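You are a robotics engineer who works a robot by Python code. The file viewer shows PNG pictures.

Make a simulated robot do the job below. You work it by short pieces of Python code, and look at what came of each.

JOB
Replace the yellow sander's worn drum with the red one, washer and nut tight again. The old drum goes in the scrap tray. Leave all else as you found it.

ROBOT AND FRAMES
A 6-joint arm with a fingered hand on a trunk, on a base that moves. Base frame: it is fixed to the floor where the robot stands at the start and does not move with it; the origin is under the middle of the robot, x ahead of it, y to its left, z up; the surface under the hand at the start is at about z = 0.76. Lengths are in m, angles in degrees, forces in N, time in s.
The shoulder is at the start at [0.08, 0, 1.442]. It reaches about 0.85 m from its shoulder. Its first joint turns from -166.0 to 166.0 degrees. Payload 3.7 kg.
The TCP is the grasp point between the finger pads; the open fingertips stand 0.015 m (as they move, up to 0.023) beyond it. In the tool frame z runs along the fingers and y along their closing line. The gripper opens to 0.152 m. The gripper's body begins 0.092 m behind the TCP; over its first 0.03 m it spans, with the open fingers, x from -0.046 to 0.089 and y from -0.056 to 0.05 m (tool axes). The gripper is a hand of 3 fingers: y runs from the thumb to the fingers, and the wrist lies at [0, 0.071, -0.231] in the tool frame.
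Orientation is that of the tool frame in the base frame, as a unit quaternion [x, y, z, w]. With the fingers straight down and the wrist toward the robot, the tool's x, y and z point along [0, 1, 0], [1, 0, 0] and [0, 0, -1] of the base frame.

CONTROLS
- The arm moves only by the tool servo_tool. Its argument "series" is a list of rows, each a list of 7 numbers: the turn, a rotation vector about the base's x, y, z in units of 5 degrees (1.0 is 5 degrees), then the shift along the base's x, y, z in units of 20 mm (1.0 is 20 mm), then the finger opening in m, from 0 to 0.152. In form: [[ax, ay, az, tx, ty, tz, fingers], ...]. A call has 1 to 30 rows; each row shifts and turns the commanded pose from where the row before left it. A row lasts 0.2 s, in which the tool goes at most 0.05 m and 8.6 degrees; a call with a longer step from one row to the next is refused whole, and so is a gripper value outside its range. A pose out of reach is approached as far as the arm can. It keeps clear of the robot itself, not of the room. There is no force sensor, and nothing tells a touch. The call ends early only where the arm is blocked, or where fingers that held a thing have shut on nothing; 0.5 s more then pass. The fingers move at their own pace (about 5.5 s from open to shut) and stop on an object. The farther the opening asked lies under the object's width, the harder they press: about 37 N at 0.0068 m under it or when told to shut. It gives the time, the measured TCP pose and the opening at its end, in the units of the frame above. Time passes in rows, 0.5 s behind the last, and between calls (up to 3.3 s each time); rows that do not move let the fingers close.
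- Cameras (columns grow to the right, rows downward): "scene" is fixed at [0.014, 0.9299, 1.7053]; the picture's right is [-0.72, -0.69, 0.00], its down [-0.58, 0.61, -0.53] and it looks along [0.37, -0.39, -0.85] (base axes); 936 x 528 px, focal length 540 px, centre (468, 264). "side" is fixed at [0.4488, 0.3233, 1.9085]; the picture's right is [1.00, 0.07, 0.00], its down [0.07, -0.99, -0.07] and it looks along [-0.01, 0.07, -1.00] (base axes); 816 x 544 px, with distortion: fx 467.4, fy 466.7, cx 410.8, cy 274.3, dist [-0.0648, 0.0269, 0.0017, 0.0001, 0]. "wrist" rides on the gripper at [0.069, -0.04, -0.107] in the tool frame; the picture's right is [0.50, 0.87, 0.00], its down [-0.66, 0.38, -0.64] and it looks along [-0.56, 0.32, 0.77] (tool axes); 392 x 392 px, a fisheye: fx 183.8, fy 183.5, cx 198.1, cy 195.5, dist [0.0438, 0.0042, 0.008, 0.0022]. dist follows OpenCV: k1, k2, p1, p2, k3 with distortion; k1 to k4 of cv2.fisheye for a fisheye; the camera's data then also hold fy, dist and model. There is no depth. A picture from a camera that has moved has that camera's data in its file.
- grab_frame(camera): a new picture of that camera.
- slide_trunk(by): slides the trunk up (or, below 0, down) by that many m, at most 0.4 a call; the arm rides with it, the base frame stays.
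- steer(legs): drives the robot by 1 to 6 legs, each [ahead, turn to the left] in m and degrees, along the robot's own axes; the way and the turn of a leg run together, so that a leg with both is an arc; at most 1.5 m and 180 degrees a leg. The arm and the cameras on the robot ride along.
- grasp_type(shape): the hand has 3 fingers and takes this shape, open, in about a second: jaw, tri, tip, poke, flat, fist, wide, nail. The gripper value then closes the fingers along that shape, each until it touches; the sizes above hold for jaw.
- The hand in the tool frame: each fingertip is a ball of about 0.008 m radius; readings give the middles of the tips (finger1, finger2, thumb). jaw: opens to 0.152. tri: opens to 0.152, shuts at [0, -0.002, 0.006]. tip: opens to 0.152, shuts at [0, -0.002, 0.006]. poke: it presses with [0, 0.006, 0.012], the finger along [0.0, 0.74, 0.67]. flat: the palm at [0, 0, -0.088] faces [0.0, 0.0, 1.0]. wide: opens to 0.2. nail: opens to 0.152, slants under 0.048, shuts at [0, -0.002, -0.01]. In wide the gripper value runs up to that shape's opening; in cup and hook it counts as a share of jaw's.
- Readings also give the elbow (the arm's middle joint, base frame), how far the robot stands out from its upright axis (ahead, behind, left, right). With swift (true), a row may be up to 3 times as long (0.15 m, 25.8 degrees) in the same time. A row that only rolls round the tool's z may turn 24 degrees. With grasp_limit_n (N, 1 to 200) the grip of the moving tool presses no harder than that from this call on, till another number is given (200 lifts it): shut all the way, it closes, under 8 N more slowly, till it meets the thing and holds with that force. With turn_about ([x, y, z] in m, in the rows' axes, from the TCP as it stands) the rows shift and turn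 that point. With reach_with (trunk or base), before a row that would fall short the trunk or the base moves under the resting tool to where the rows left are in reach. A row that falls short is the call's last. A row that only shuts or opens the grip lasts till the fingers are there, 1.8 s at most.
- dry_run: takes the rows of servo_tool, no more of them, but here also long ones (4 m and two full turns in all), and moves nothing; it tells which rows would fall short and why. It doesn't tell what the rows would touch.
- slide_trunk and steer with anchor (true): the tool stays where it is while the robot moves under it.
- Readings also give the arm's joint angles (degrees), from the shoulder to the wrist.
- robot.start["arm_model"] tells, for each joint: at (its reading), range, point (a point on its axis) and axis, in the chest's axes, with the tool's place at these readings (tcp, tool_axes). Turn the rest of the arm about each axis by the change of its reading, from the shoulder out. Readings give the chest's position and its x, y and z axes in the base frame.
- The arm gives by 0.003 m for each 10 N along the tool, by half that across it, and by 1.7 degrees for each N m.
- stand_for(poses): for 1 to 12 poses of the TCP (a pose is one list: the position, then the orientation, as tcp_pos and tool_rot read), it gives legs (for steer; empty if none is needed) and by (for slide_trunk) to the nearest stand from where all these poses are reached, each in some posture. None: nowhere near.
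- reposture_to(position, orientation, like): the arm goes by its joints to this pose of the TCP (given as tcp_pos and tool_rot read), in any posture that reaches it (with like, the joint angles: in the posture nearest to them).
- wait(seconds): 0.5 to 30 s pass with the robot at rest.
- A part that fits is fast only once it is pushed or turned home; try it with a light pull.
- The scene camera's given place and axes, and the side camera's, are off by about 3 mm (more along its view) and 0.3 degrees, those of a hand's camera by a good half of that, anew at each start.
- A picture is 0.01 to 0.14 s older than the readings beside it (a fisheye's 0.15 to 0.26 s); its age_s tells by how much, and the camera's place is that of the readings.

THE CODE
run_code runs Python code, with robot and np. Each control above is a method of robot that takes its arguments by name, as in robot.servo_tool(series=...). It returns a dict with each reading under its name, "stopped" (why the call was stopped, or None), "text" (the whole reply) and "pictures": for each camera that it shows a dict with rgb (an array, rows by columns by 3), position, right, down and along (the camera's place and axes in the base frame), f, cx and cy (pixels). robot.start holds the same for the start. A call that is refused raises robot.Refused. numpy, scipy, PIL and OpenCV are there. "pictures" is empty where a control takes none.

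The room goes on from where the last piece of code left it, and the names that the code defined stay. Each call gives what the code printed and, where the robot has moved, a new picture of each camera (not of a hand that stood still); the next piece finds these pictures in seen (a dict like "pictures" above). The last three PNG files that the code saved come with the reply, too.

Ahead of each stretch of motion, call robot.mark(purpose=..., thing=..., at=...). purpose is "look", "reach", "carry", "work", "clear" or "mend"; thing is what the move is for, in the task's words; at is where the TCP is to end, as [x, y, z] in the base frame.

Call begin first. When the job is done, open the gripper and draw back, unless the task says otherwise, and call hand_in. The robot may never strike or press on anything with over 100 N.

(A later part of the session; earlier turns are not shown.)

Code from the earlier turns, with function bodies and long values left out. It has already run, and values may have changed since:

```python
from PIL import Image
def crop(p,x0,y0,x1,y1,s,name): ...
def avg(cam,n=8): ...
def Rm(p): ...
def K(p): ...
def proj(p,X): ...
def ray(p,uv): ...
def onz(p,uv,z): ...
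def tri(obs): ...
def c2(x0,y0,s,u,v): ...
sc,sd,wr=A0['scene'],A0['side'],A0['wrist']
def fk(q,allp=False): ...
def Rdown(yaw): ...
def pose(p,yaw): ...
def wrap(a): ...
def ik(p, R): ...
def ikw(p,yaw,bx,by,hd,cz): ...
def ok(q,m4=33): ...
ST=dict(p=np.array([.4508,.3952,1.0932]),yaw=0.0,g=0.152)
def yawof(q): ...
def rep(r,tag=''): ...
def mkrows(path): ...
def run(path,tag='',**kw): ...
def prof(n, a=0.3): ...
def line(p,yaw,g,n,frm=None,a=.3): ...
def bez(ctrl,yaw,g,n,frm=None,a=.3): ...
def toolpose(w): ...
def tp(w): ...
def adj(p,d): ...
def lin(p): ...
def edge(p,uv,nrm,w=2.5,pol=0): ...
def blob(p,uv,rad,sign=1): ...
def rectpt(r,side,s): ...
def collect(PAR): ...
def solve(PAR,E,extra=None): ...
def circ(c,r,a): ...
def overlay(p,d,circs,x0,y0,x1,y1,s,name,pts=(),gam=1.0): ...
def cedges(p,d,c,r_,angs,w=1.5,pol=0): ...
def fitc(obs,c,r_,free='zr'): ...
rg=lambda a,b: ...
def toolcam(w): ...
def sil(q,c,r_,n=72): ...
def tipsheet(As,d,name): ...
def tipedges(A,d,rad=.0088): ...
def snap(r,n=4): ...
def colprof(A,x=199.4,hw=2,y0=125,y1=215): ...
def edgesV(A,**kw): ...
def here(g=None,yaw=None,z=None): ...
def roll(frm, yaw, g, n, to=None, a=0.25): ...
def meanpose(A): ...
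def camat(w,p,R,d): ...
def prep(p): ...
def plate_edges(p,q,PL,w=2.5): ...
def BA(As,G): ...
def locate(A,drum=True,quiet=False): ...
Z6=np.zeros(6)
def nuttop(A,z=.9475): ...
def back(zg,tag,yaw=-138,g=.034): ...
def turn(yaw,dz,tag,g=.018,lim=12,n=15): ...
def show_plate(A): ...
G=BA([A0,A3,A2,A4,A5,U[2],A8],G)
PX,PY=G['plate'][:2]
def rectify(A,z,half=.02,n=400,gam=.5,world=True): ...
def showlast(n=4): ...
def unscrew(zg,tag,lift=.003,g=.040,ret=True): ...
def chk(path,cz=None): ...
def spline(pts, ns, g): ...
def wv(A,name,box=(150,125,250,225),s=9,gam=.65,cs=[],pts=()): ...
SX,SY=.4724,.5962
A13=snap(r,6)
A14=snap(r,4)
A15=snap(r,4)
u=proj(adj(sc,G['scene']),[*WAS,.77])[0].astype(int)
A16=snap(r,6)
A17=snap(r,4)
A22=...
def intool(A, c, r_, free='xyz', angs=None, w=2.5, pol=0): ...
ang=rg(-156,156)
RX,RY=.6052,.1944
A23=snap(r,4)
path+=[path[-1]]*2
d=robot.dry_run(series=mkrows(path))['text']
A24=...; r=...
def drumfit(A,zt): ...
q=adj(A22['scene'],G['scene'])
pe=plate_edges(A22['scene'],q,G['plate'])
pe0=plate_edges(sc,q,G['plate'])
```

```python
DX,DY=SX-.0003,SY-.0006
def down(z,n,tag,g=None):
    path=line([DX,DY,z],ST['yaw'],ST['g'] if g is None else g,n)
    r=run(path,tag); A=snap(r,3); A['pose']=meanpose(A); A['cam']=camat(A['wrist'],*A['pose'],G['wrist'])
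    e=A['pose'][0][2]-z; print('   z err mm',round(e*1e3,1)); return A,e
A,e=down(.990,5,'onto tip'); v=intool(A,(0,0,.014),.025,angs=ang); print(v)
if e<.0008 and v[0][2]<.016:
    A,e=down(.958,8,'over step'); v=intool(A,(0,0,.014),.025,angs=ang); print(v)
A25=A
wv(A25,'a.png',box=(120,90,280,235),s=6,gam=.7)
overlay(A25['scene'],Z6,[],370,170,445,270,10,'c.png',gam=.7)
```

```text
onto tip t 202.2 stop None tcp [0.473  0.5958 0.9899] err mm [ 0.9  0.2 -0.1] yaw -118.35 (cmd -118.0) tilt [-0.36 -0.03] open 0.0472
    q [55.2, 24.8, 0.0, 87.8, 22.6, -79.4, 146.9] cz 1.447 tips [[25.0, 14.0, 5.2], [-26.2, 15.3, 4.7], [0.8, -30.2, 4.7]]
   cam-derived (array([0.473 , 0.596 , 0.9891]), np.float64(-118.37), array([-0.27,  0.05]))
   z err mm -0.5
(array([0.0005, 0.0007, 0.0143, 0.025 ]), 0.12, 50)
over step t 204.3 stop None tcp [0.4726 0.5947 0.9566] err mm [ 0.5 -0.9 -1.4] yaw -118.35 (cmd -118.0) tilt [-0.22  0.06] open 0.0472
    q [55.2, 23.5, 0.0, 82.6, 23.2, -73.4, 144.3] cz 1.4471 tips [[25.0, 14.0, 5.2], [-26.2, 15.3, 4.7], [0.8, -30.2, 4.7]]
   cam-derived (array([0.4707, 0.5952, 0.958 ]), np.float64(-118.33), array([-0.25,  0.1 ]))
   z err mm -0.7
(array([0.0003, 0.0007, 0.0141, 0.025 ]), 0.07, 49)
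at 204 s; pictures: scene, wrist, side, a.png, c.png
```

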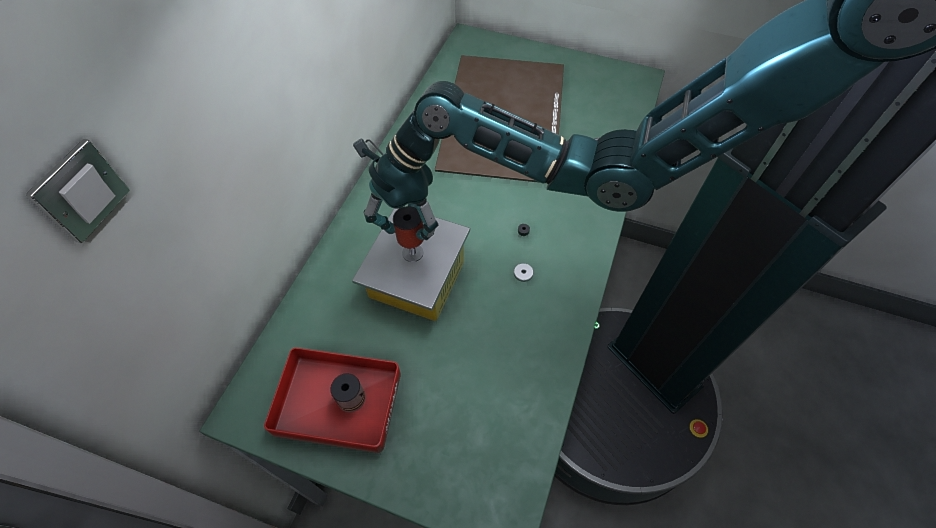

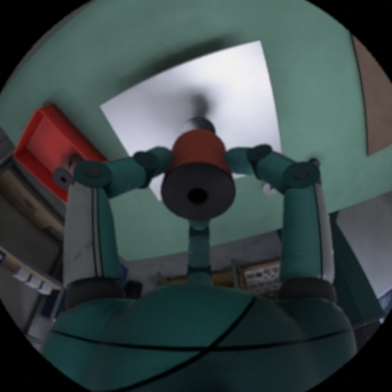

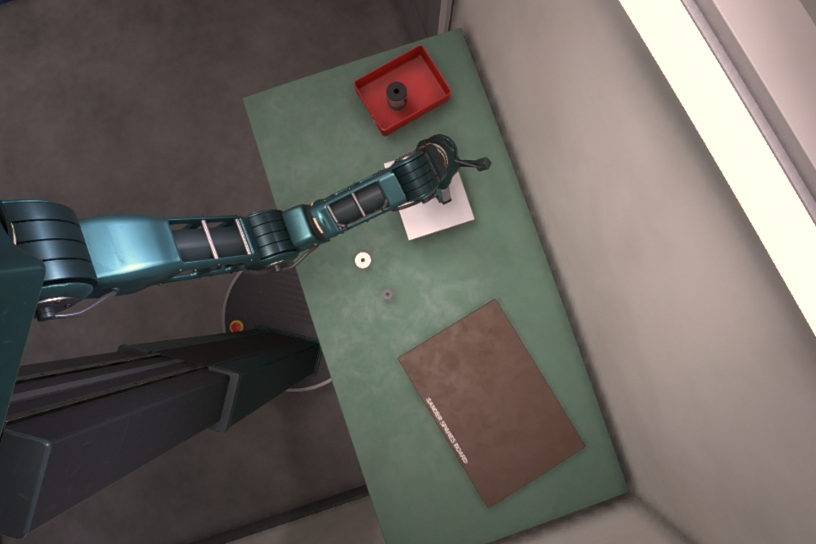

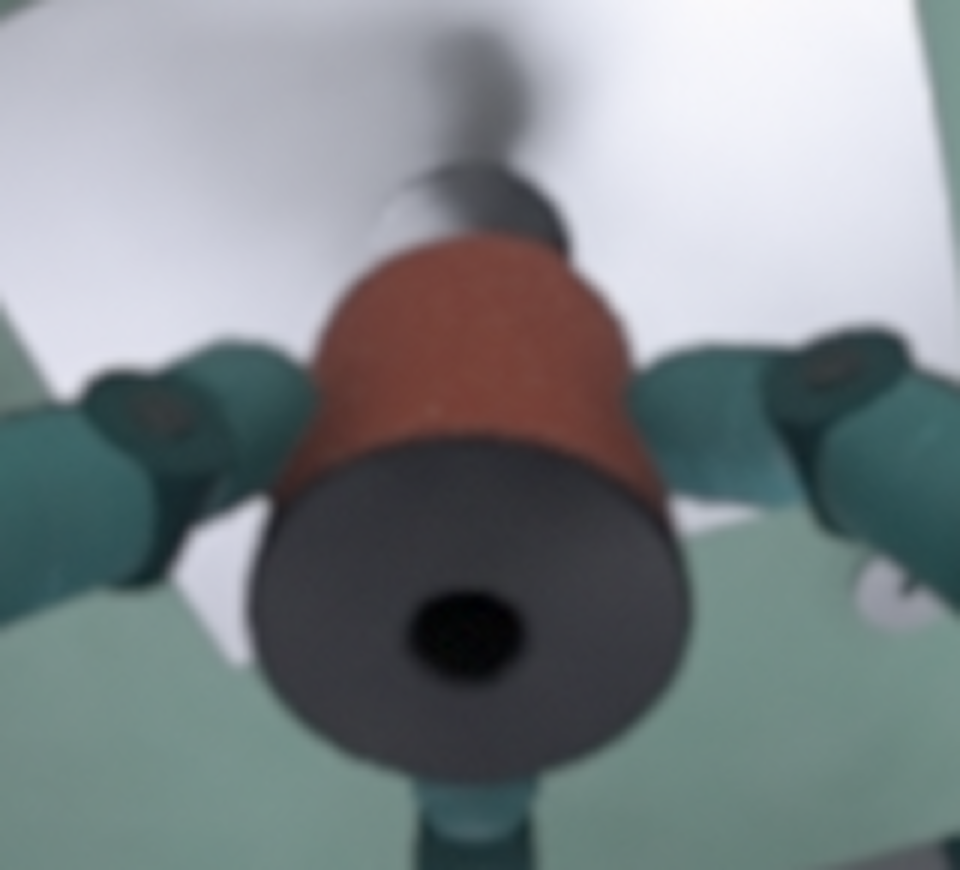

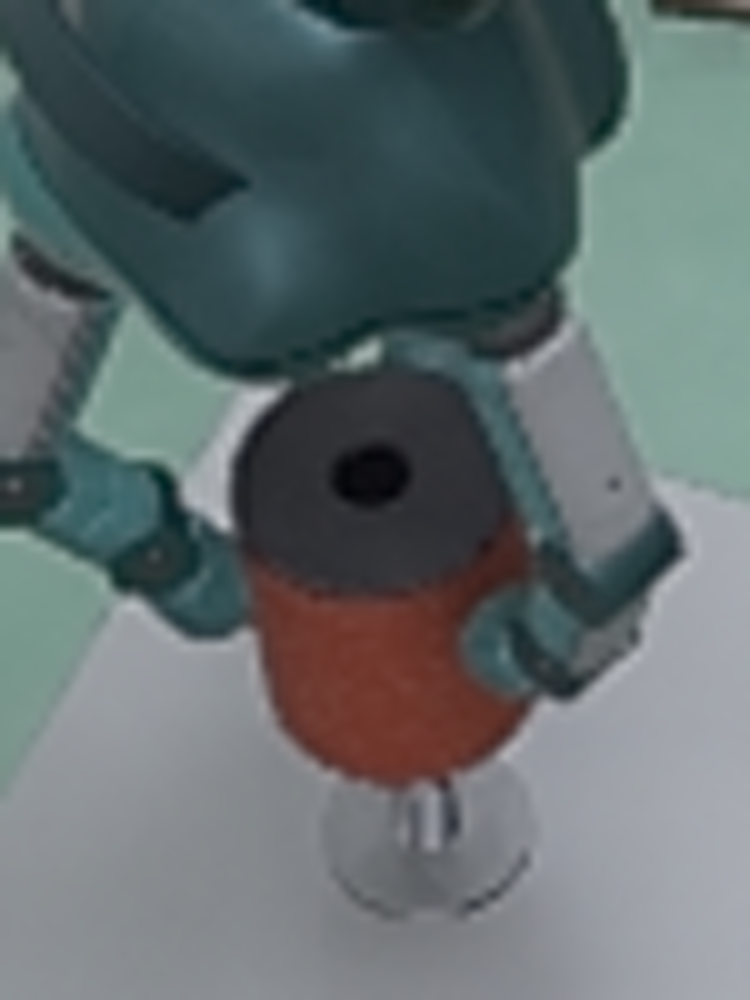

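```python
path=line([DX,DY,.9058],-118,.040,10); path+=[path[-1]]
r=run(path,'seat red'); A26=snap(r,6); locate(A26); v=intool(A26,(0,0,.014),.025,angs=ang); print(v, 'top z',meanpose(A26)[0][2]+v[0][2])
qs=adj(A26['scene'],G['scene']); prep(qs)
print('drum top scene',fitc([cedges(qs,Z6,(PX,PY,.921),.025,rg(-70,40),pol=0)],(PX,PY,.921),.0251,'z'),'bot',fitc([cedges(qs,Z6,(PX,PY,.863),.025,rg(-70,50),pol=1)],(PX,PY,.863),.0245,'z'))
Image.fromarray(np.hstack([wv(X,None,box=(145,110,255,245),s=6,gam=.6) for X in (A17,A26)])).save('a.png')
Image.fromarray(np.hstack([overlay(X['scene'],Z6,[],380,205,445,270,10,None,gam=.7) for X in (A17,A26)])).save('c.png')
```

```text
seat red t 207.0 stop None tcp [0.474  0.5943 0.9075] err mm [ 1.9 -1.3  1.7] yaw -118.35 (cmd -118.0) tilt [-0.22  0.06] open 0.0472
    q [55.2, 23.1, 0.0, 72.4, 25.0, -63.6, 139.6] cz 1.4482 tips [[25.0, 14.0, 5.2], [-26.2, 15.3, 4.7], [0.8, -30.2, 4.7]]
   cam-derived (array([0.4731, 0.5959, 0.9076]), np.float64(-118.44), array([-0.17,  0.16]))
   pose [0.4726 0.5956 0.9071] minus cmd [0.5 0.  1.3] tilt [-0.14  0.11]
(array([0.0003, 0.0005, 0.0144, 0.025 ]), 0.14, 49) top z 0.9219664397269614
drum top scene (array([0.4726, 0.5962, 0.9203, 0.0251]), 0.48, 18) bot (array([0.4726, 0.5962, 0.8631, 0.0245]), 0.29, 21)
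at 207 s; pictures: scene, wrist, side, a.png, c.png
```

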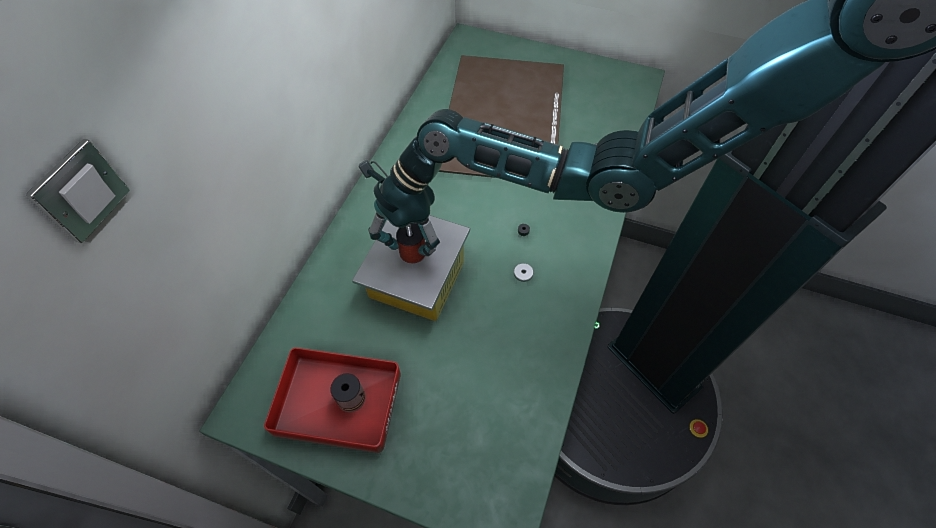

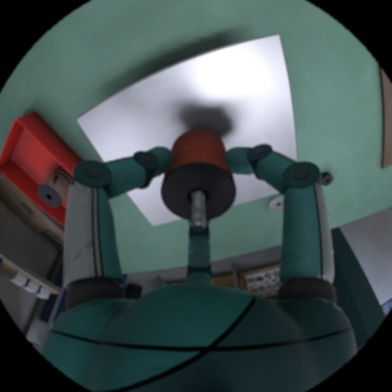

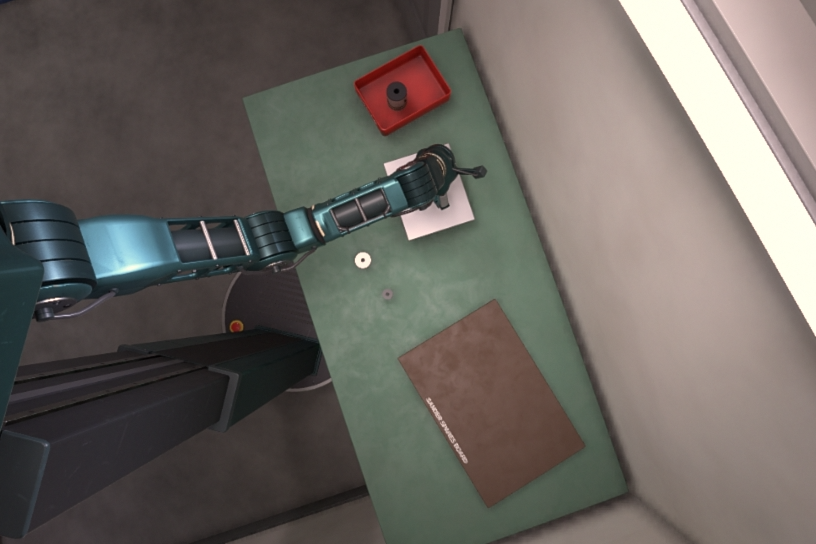

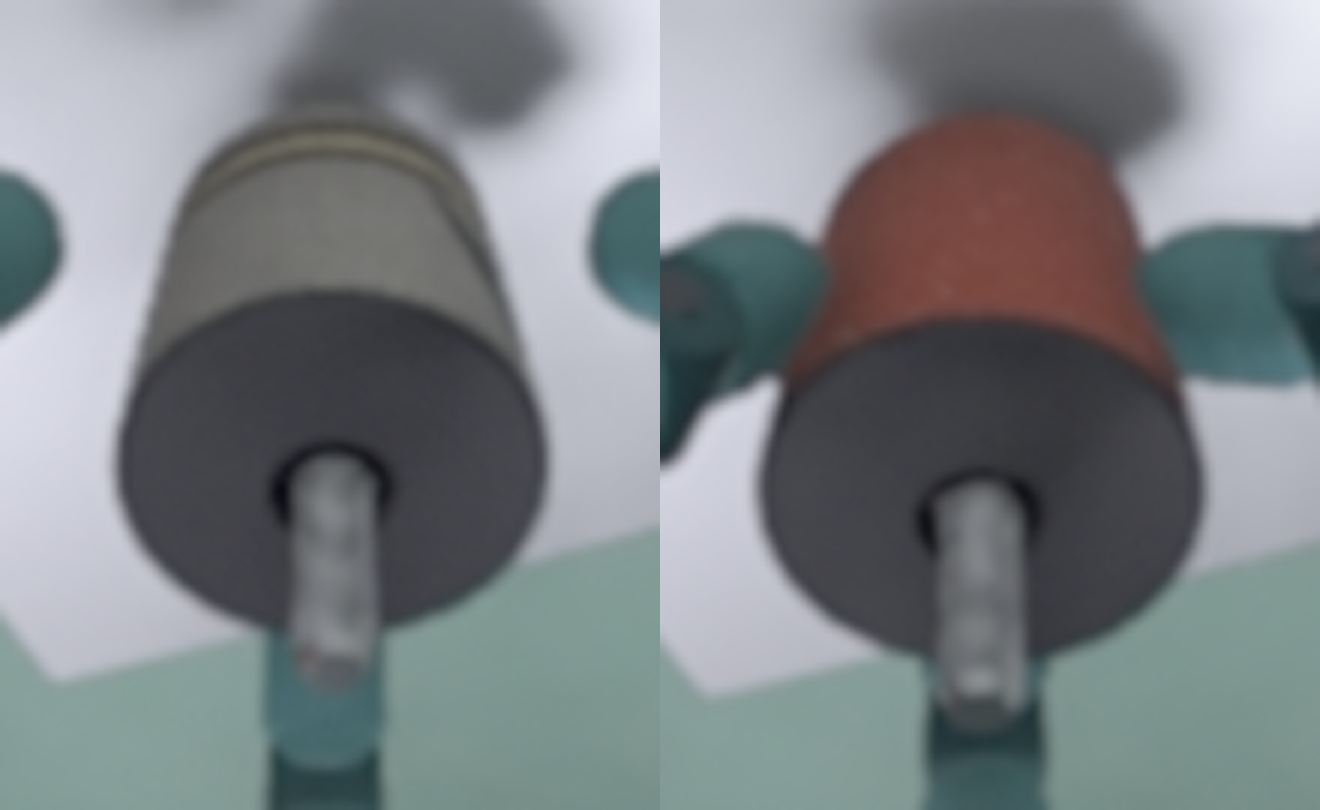

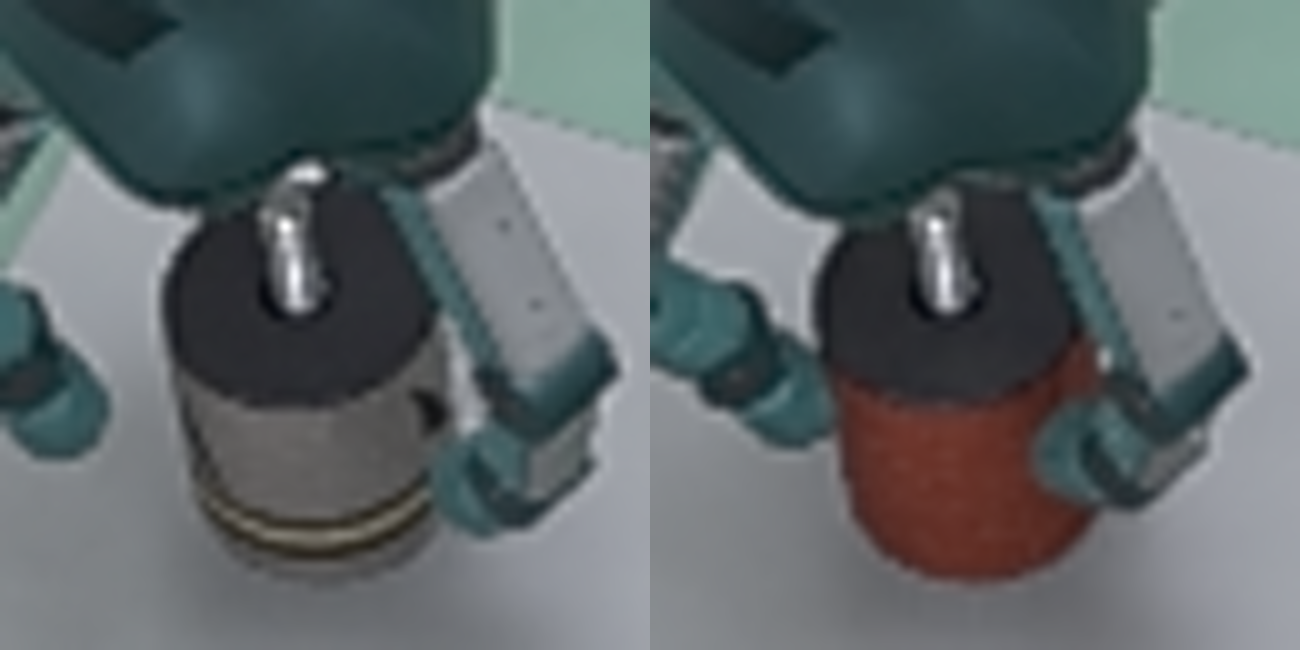

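```python
wang=rg(-36,36)+rg(84,156)+rg(-156,-84)
for nm,X in (('on spindle',A13),('lifted',A14),('at bench',A15),('released',A16)):
    print(nm,intool(X,(0,0,-.004),.0195,angs=wang,pol=-1),meanpose(X)[0].round(4))
robot.mark(purpose='clear',thing='red drum',at=[DX,DY,0.972])
r=run([here(.066)],'release red')
WX,WY=.3255,.4348
robot.mark(purpose='reach',thing='washer',at=[WX,WY,0.775])
path=spline([(DX,DY,.94,-118),(DX,DY,.973,-118),(.44,.562,.985,-119),(.345,.455,.915,-123),(WX,WY,.83,-125),(WX,WY,.79,-125)],[3,6,9,14,18,22],lambda i:.066 if i<7 else .054); path+=[path[-1]]
chk(path)
r=run(path,'over washer'); A27=snap(r,6); A27['pose']=meanpose(A27); A27['cam']=camat(A27['wrist'],*A27['pose'],G['wrist'])
print(intool(A27,(0,0,-.019),.0195,pol=-1))
wv(A27,'a.png',box=(140,115,260,225),s=7,gam=.6)
```

```text
on spindle (array([ 0.0012,  0.    , -0.0043,  0.0195]), 0.26, 28) [0.4723 0.5952 0.936 ]
lifted (array([ 0.0004,  0.0007, -0.0044,  0.0195]), 0.5, 35) [0.4734 0.5967 0.953 ]
at bench (array([ 0.0022, -0.0001, -0.002 ,  0.0195]), 0.17, 39) [0.3253 0.4343 0.7753]
released (array([ 0.0027,  0.0003, -0.0055,  0.0195]), 0.19, 39) [0.3251 0.4343 0.7755]
release red t 208.4 stop None tcp [0.4727 0.5957 0.9048] err mm [ 0.6  0.1 -1. ] yaw -118.35 (cmd -118.0) tilt [-0.36 -0.03] open 0.066
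    q [55.2, 23.1, 0.0, 72.0, 25.0, -63.4, 139.5] cz 1.4472 tips [[35.6, 20.7, 6.2], [-35.9, 21.1, 5.0], [-0.4, -40.5, 5.6]]
qmin [ 55. -10.   0.  74.  23. -84. 118.] qmax [ 73.  24.   0. 114.  35. -55. 147.] max step 0.0388 0.9 dq 5.8
over washer t 213.2 stop None tcp [0.3276 0.4343 0.79  ] err mm [ 2.1 -0.5  0. ] yaw -125.28 (cmd -125.0) tilt [-0.18  0.18] open 0.0549
    q [73.4, -8.2, 0.0, 87.3, 35.2, -55.0, 118.7] cz 1.4473 tips [[30.7, 18.3, 5.6], [-31.5, 17.9, 6.6], [0.3, -35.2, 7.0]]
   cam-derived (array([0.3271, 0.4359, 0.7899]), np.float64(-125.32), array([-0.32,  0.09]))
(array([-0.0002, -0.0003, -0.0207,  0.0195]), 0.16, 60)
at 213 s; pictures: scene, wrist, side, a.png
```

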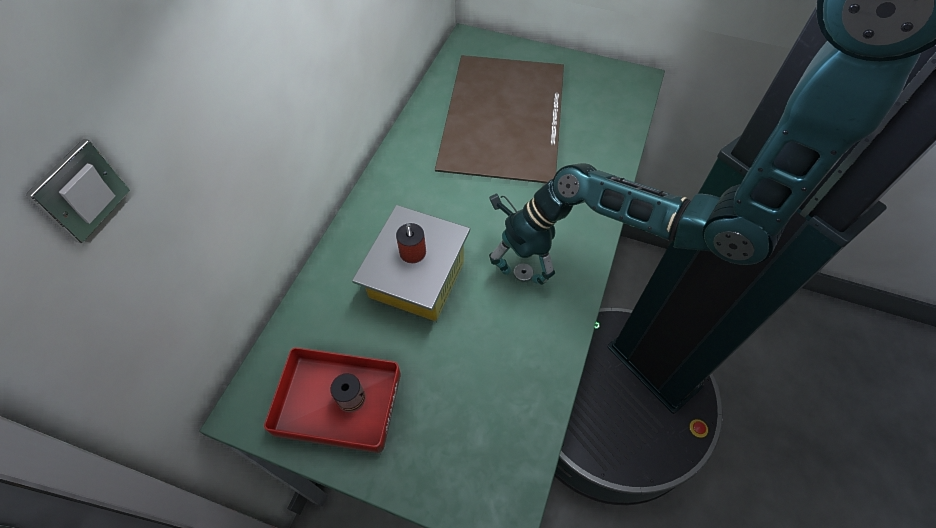

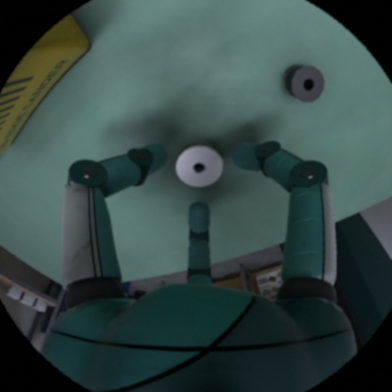

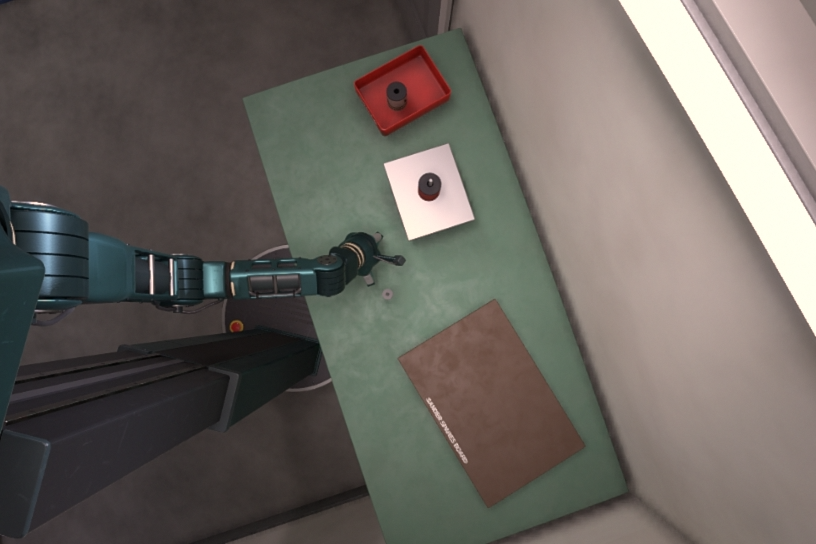

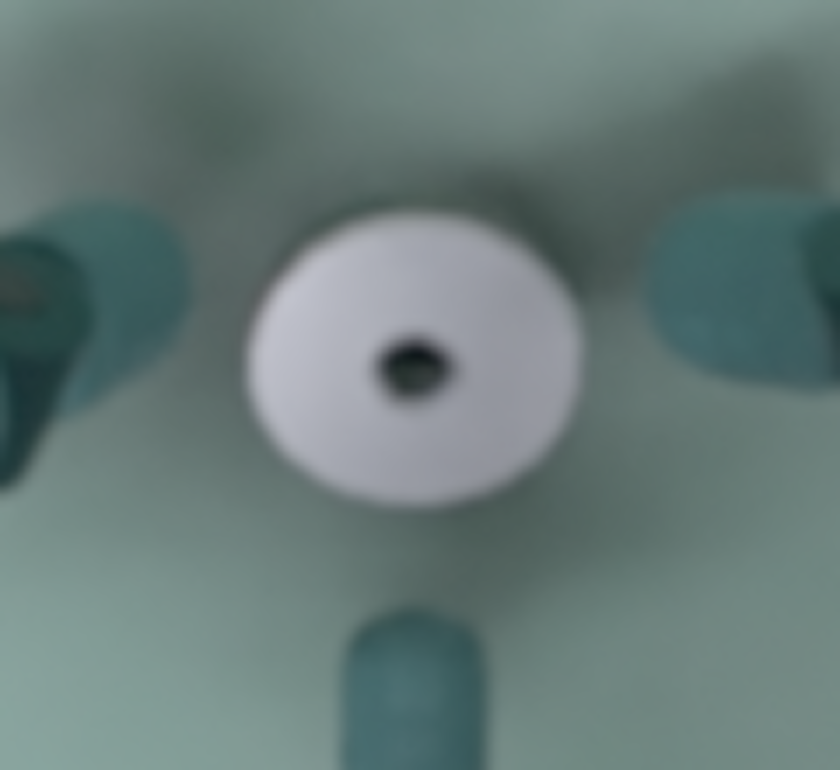

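```python
path=line([WX-.0007,WY-.0002,.7742],-125,.048,4); path+=[path[-1]]
r=run(path,'round washer'); A=snap(r,3); v=intool(A,(0,0,-.004),.0195,angs=wang,pol=-1); print(v,meanpose(A)[0])
r=run([here(.030)]*3,'grip washer',grasp_limit_n=8); A28=snap(r,6); A28['pose']=meanpose(A28); A28['cam']=camat(A28['wrist'],*A28['pose'],G['wrist'])
print(intool(A28,(0,0,-.004),.0195,angs=wang,pol=-1))
Image.fromarray(np.hstack([wv(X,None,box=(150,125,250,215),s=7,gam=.6) for X in (A13,A28)])).save('a.png')
overlay(A28['scene'],Z6,[],u[0]-40,u[1]-45,u[0]+40,u[1]+25,12,'b.png',gam=.7)
```

```text
round washer t 214.7 stop None tcp [0.3272 0.435  0.7756] err mm [2.4 0.4 1.4] yaw -125.28 (cmd -125.0) tilt [-0.07  0.14] open 0.0488
    q [73.3, -7.5, 0.0, 83.2, 36.7, -52.1, 116.3] cz 1.4479 tips [[27.6, 16.1, 6.2], [-27.9, 15.7, 6.4], [-0.2, -32.4, 5.8]]
   cam-derived (array([0.3262, 0.4363, 0.7752]), np.float64(-125.35), array([-0.12,  0.28]))
(array([ 0.0027,  0.0004, -0.0044,  0.0195]), 0.16, 39) [0.32668158 0.43564529 0.77540486]
grip washer t 216.2 stop None tcp [0.3269 0.4361 0.7742] err mm [2.1 1.5 0. ] yaw -125.02 (cmd -125.0) tilt [-0.04  0.25] open 0.0371
    q [73.3, -7.5, 0.0, 83.1, 37.0, -52.1, 116.0] cz 1.4479 tips [[22.4, 12.5, 4.8], [-21.3, 11.5, 4.8], [-0.1, -26.3, 6.4]]
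   cam-derived (array([0.3263, 0.435 , 0.7743]), np.float64(-125.22), array([-0.07,  0.35]))
(array([ 0.0016, -0.0001, -0.0061,  0.0195]), 0.22, 39)
at 216 s; pictures: scene, wrist, side, a.png, b.png
```

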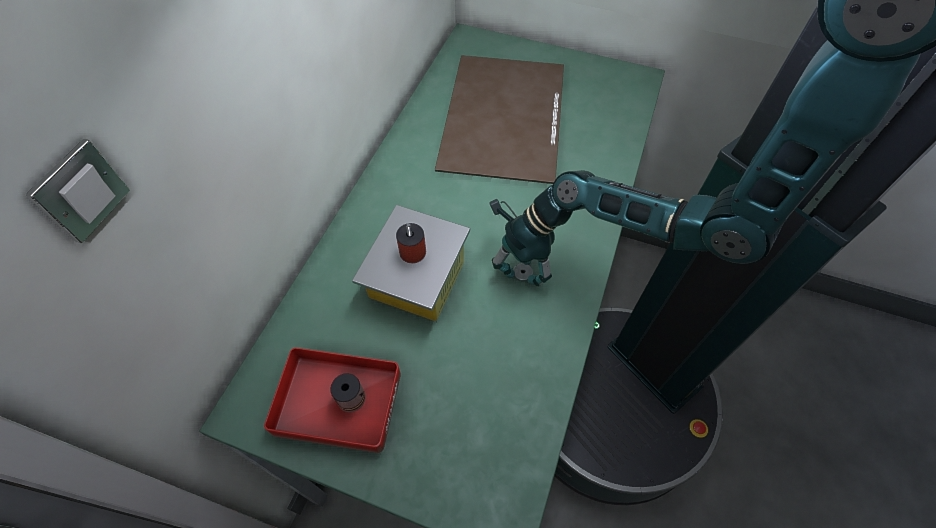

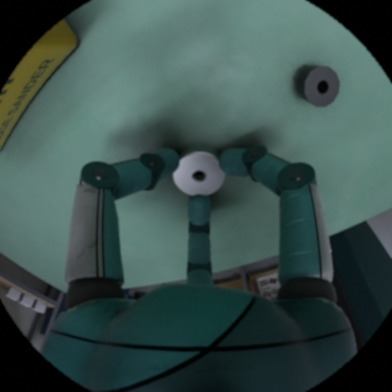

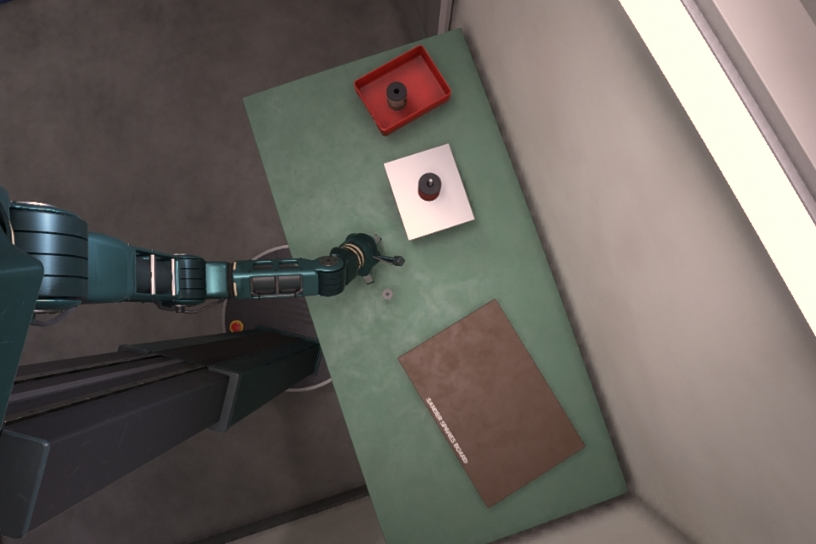

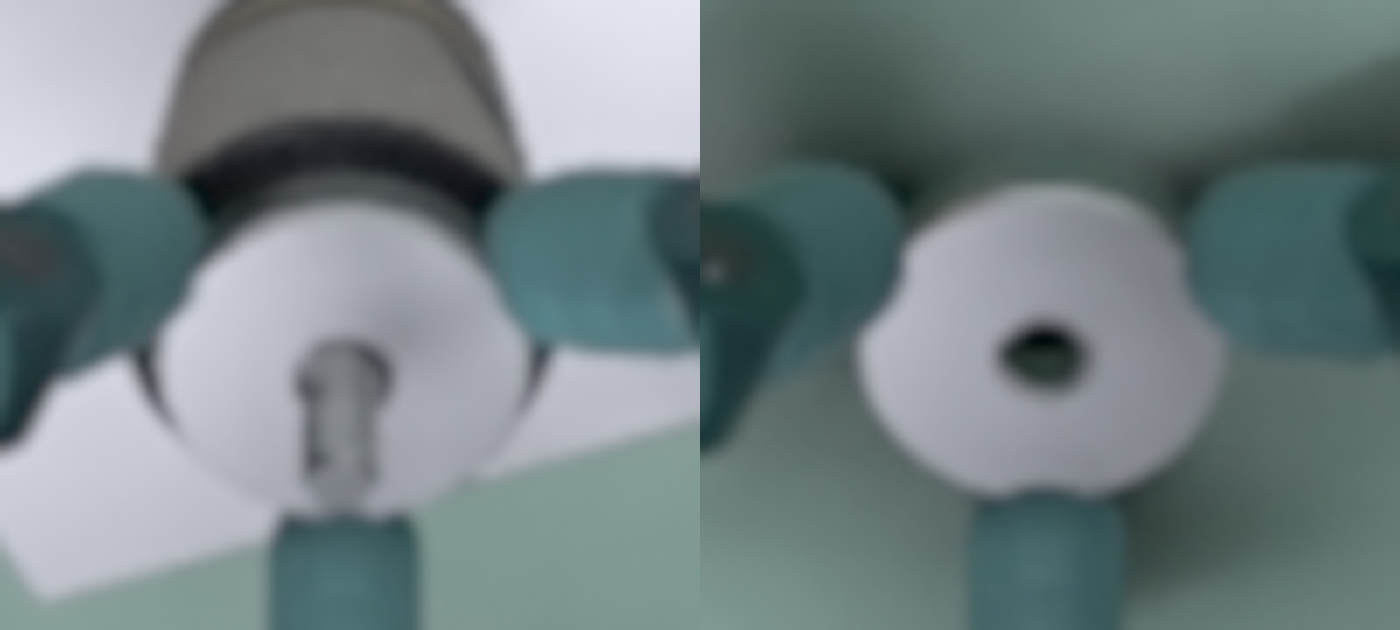

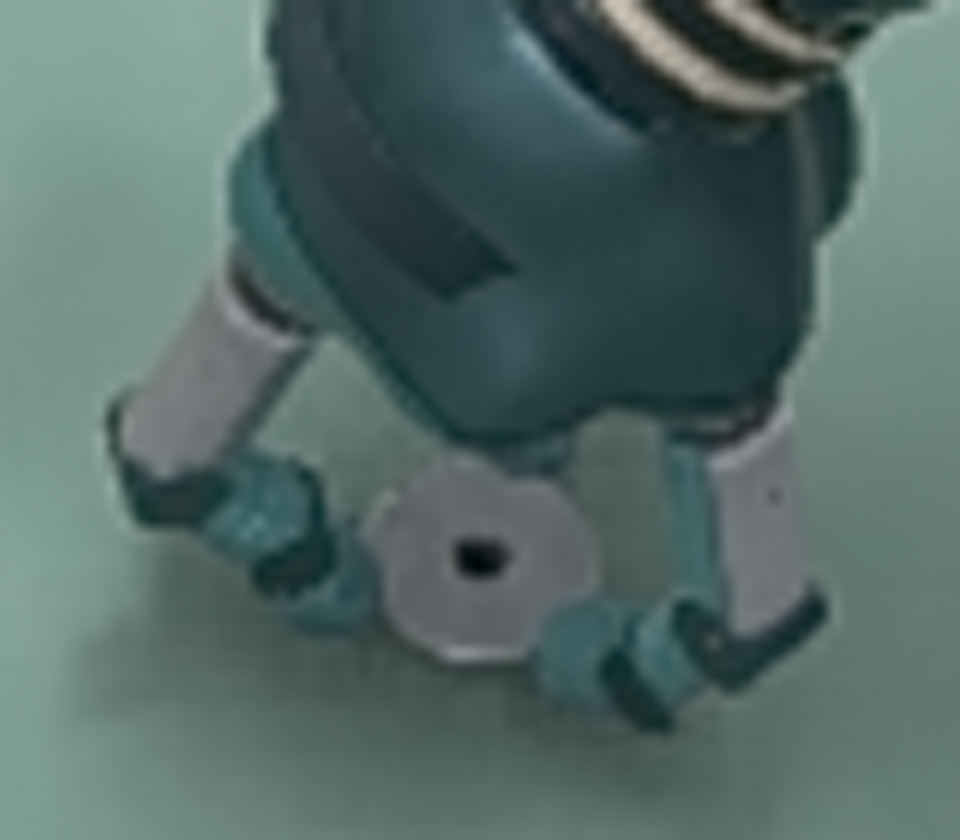

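```python
robot.mark(purpose='carry',thing='washer',at=[SX,SY,0.936])
path=line([ST['p'][0],ST['p'][1],.783],-125,.030,3); path+=[path[-1]]
r=run(path,'lift washer'); A29=snap(r,6); A29['pose']=meanpose(A29); A29['cam']=camat(A29['wrist'],*A29['pose'],G['wrist'])
print(intool(A29,(0,0,-.006),.0195,angs=wang,pol=-1))
for X in (A15,A28,A29): print(blob(X['wrist'],(198.6,176),10,-1))
Image.fromarray(np.hstack([wv(X,None,box=(150,125,250,215),s=7,gam=.6) for X in (A28,A29)])).save('a.png')
overlay(A29['scene'],Z6,[],u[0]-40,u[1]-45,u[0]+40,u[1]+25,12,'b.png',gam=.7)
```

```text
lift washer t 217.2 stop None tcp [0.3266 0.4334 0.7814] err mm [ 1.8 -1.2 -1.6] yaw -125.38 (cmd -125.0) tilt [-0.29  0.21] open 0.0371
    q [73.6, -8.0, 0.0, 85.2, 36.0, -53.6, 117.2] cz 1.4478 tips [[22.4, 12.5, 4.8], [-21.3, 11.5, 4.8], [-0.1, -26.3, 6.4]]
   cam-derived (array([0.3254, 0.434 , 0.7814]), np.float64(-125.26), array([-0.34,  0.14]))
(array([ 0.0031, -0.0004, -0.0049,  0.0195]), 0.2, 39)
[198.30106833 178.01599103]
[198.80739201 175.35814998]
[198.73327803 174.94921337]
at 217 s; pictures: scene, wrist, side, a.png, b.png
```

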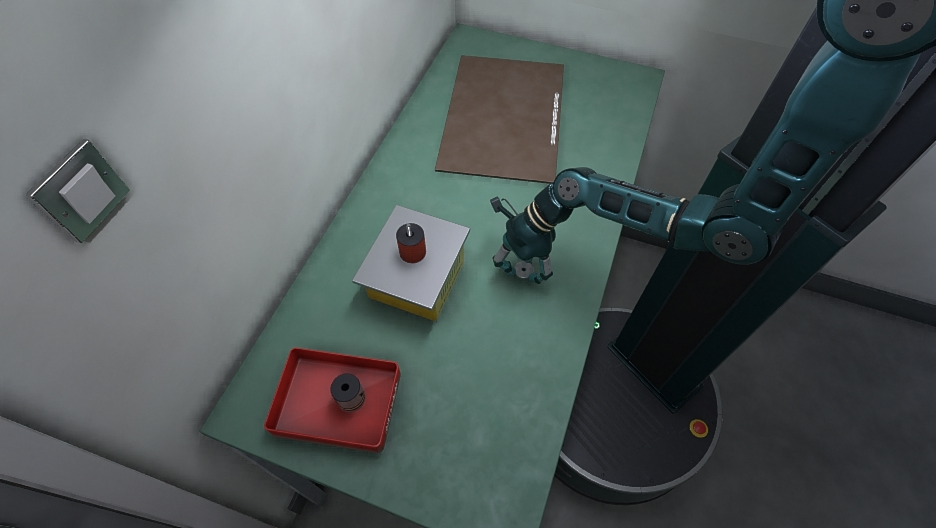

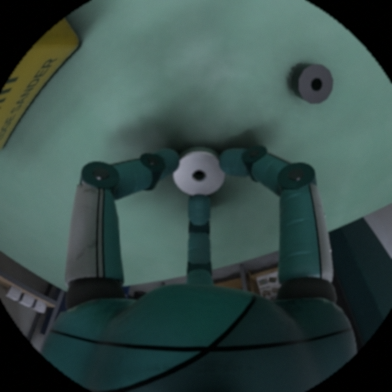

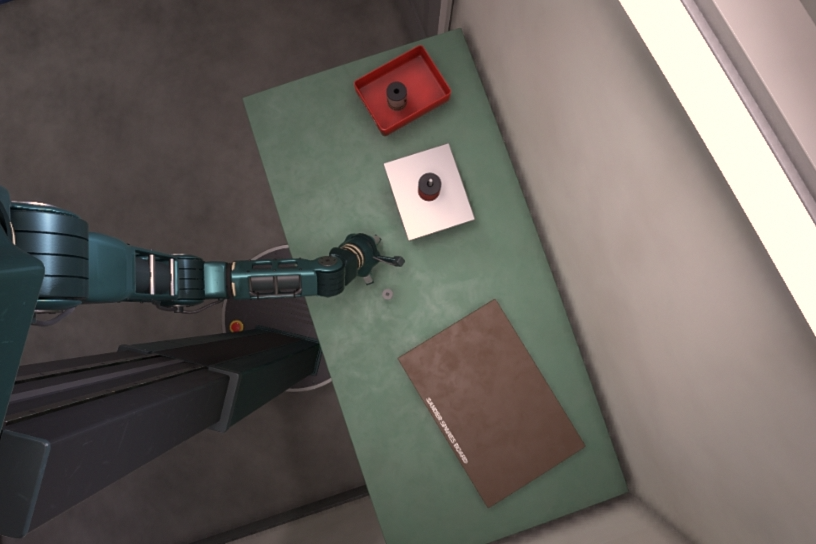

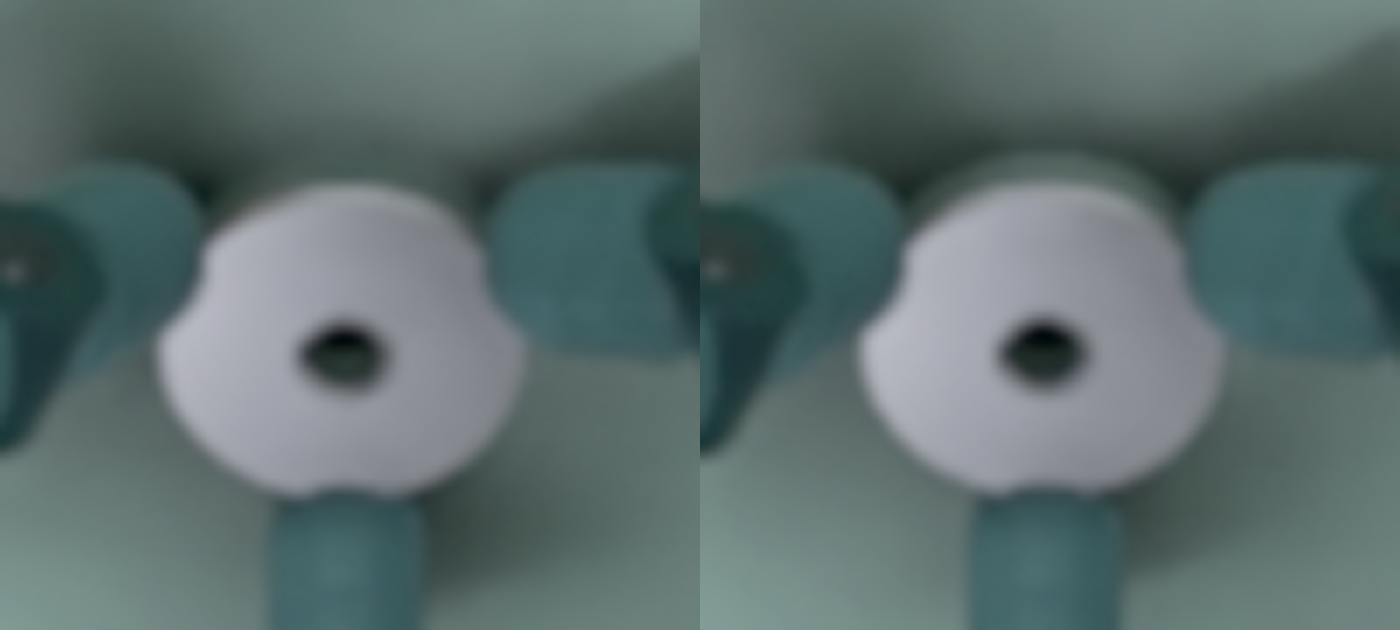

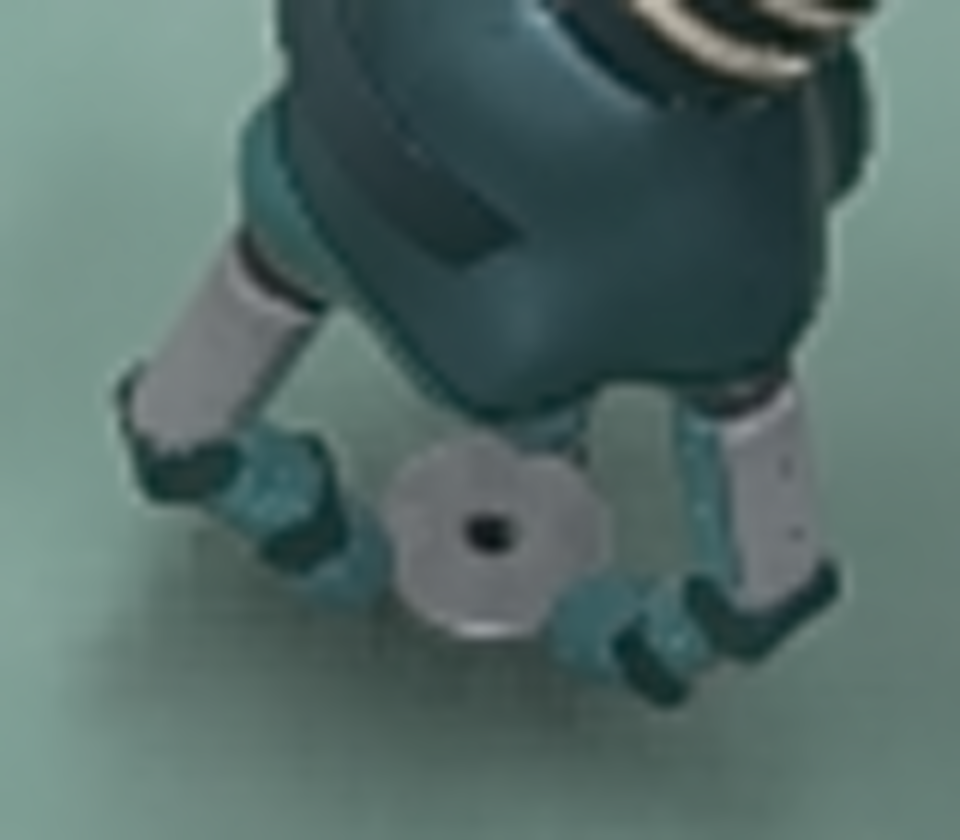

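```python
r=robot.wait(seconds=1.0); rep(r,'wait'); A30=snap(r,6); A30['pose']=meanpose(A30); A30['cam']=camat(A30['wrist'],*A30['pose'],G['wrist'])
print(intool(A30,(0,0,-.006),.0195,angs=wang,pol=-1))
for X in (A28,A29,A30): print(blob(X['wrist'],(198.6,176),10,-1),edgesV(X))
Image.fromarray(np.hstack([wv(X,None,box=(150,125,250,215),s=7,gam=.6) for X in (A29,A30)])).save('a.png')
```

```text
wait t 218.2 stop None tcp [0.3268 0.4335 0.7815] err mm [ 2.  -1.1 -1.5] yaw -125.28 (cmd -125.0) tilt [-0.29  0.21] open 0.0371
    q [73.6, -8.0, 0.0, 85.1, 36.1, -53.6, 117.1] cz 1.4479 tips [[22.4, 12.5, 4.8], [-21.3, 11.5, 4.8], [-0.1, -26.3, 6.4]]
   cam-derived (array([0.3256, 0.4342, 0.7815]), np.float64(-125.23), array([-0.33,  0.15]))
(array([ 0.0031, -0.0004, -0.0051,  0.0195]), 0.18, 39)
[198.80739201 175.35814998] [(141.1, -4), (151.0, 40), (154.1, -4), (170.9, -45), (174.7, 8), (180.3, 34), (194.0, -37), (199.9, 4)]
[198.73327803 174.94921337] [(141.2, -5), (146.5, 12), (150.9, 32), (170.3, -44), (174.5, 5), (180.3, 35), (193.7, -33), (201.0, 4)]
[198.73691801 174.95431236] [(140.5, -6), (146.6, 14), (151.0, 31), (170.3, -44), (174.5, 5), (180.3, 35), (193.7, -33), (199.6, 4)]
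at 218 s; pictures: scene, wrist, side, a.png
```

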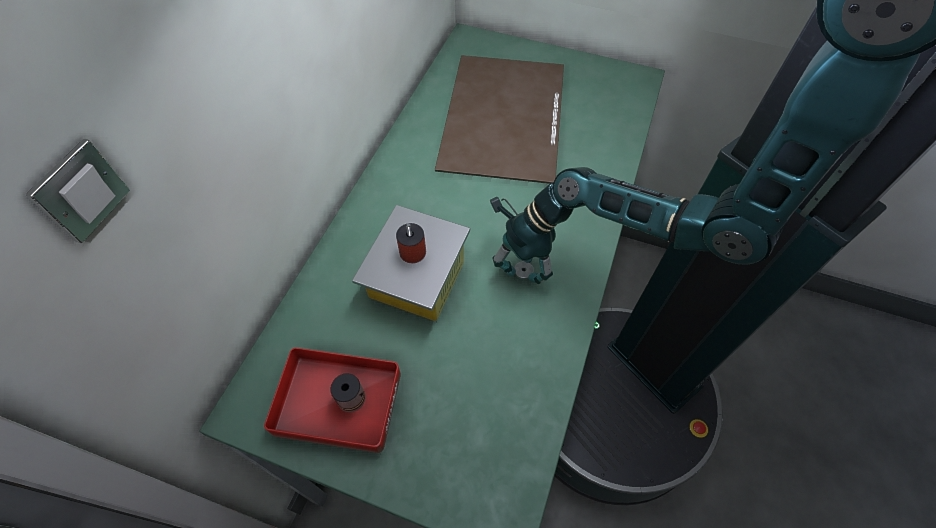

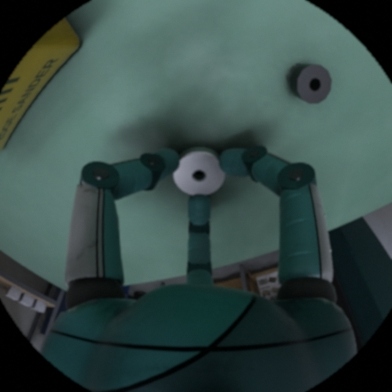

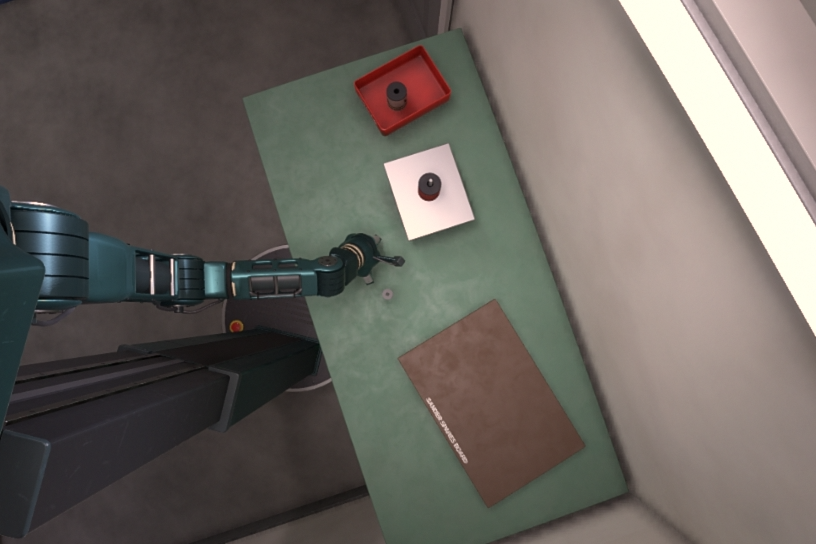

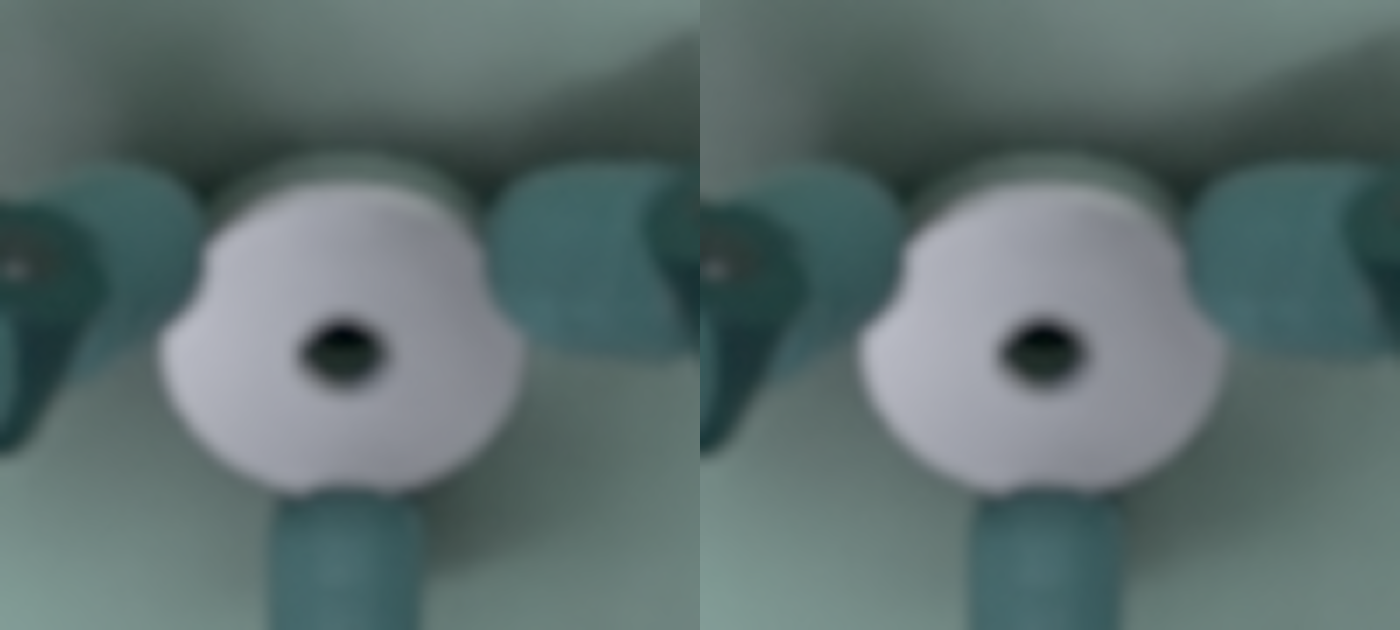

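```python
path=spline([(ST['p'][0],ST['p'][1],.81,-125),(.337,.449,.905,-124),(.425,.545,.988,-120),(DX-.0005,DY+.0003,.985,-118),(DX-.0005,DY+.0003,.971,-118)],[4,9,15,20,23],.030); path+=[path[-1]]*2
chk(path)
r=run(path,'washer over spindle'); A31=snap(r,8); locate(A31)
print(intool(A31,(0,0,-.006),.0195,angs=wang,pol=-1)); print(edgesV(A31))
def holetri(A,guess,rw,rs):
    qs=adj(A['scene'],G['scene']); hw=blob(A['wrist'],proj(A['cam'],guess)[0],rw,-1); hs=blob(A['scene'],proj(qs,guess)[0],rs,-1)
    X,e=tri([(A['cam'],hw),(qs,hs)]); print('hole',X.round(4),'off axis mm',((X[:2]-[PX,PY])*1e3).round(1),'rel tcp',((X-A['pose'][0])*1e3).round(1),e,hw.round(2),hs.round(2)); return X
Xh=holetri(A31,A31['pose'][0]-[0,0,.005],10,5)
wv(A31,'a.png',box=(140,105,260,215),s=8,gam=.7,cs=[((PX,PY,Xh[2]),.0195),((PX,PY,Xh[2]),.0055)])
overlay(A31['scene'],G['scene'],[((PX,PY,Xh[2]),.0195),((PX,PY,Xh[2]),.0055)],380,195,440,265,14,'c.png',gam=.7)
```

```text
qmin [ 55. -10.   0.  86.  23. -86. 117.] qmax [ 74.  24.   0. 115.  36. -54. 147.] max step 0.031 0.8 dq 4.7
washer over spindle t 223.3 stop None tcp [0.4716 0.5949 0.9691] err mm [ 0.  -1.  -1.9] yaw -118.24 (cmd -118.0) tilt [-0.03  0.36] open 0.0371
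    q [55.3, 23.7, 0.0, 84.9, 23.2, -75.6, 145.1] cz 1.4479 tips [[22.4, 12.5, 4.8], [-21.3, 11.5, 4.8], [0.3, -23.7, 5.6]]
   cam-derived (array([0.4728, 0.5958, 0.969 ]), np.float64(-118.33), array([-0.02,  0.39]))
   pose [0.4722 0.5955 0.9695] minus cmd [ 0.6 -0.4 -1.5] tilt [-0.21  0.42]
(array([ 0.0017,  0.0003, -0.0071,  0.0195]), 0.24, 36)
[(146.3, 34), (151.3, 28), (169.9, -47), (172.6, 52), (175.8, -49), (180.6, 39), (188.2, -4), (193.8, -43), (199.8, 4), (208.2, -3)]
hole [0.4737 0.5954 0.9626] off axis mm [ 1.1 -0.8] rel tcp [ 1.5 -0.1 -6.9] [array([0.07, 0.03]), array([-0.03,  0.02])] [198.87 175.23] [407.14 219.31]
at 223 s; pictures: scene, wrist, side, a.png, c.png
```

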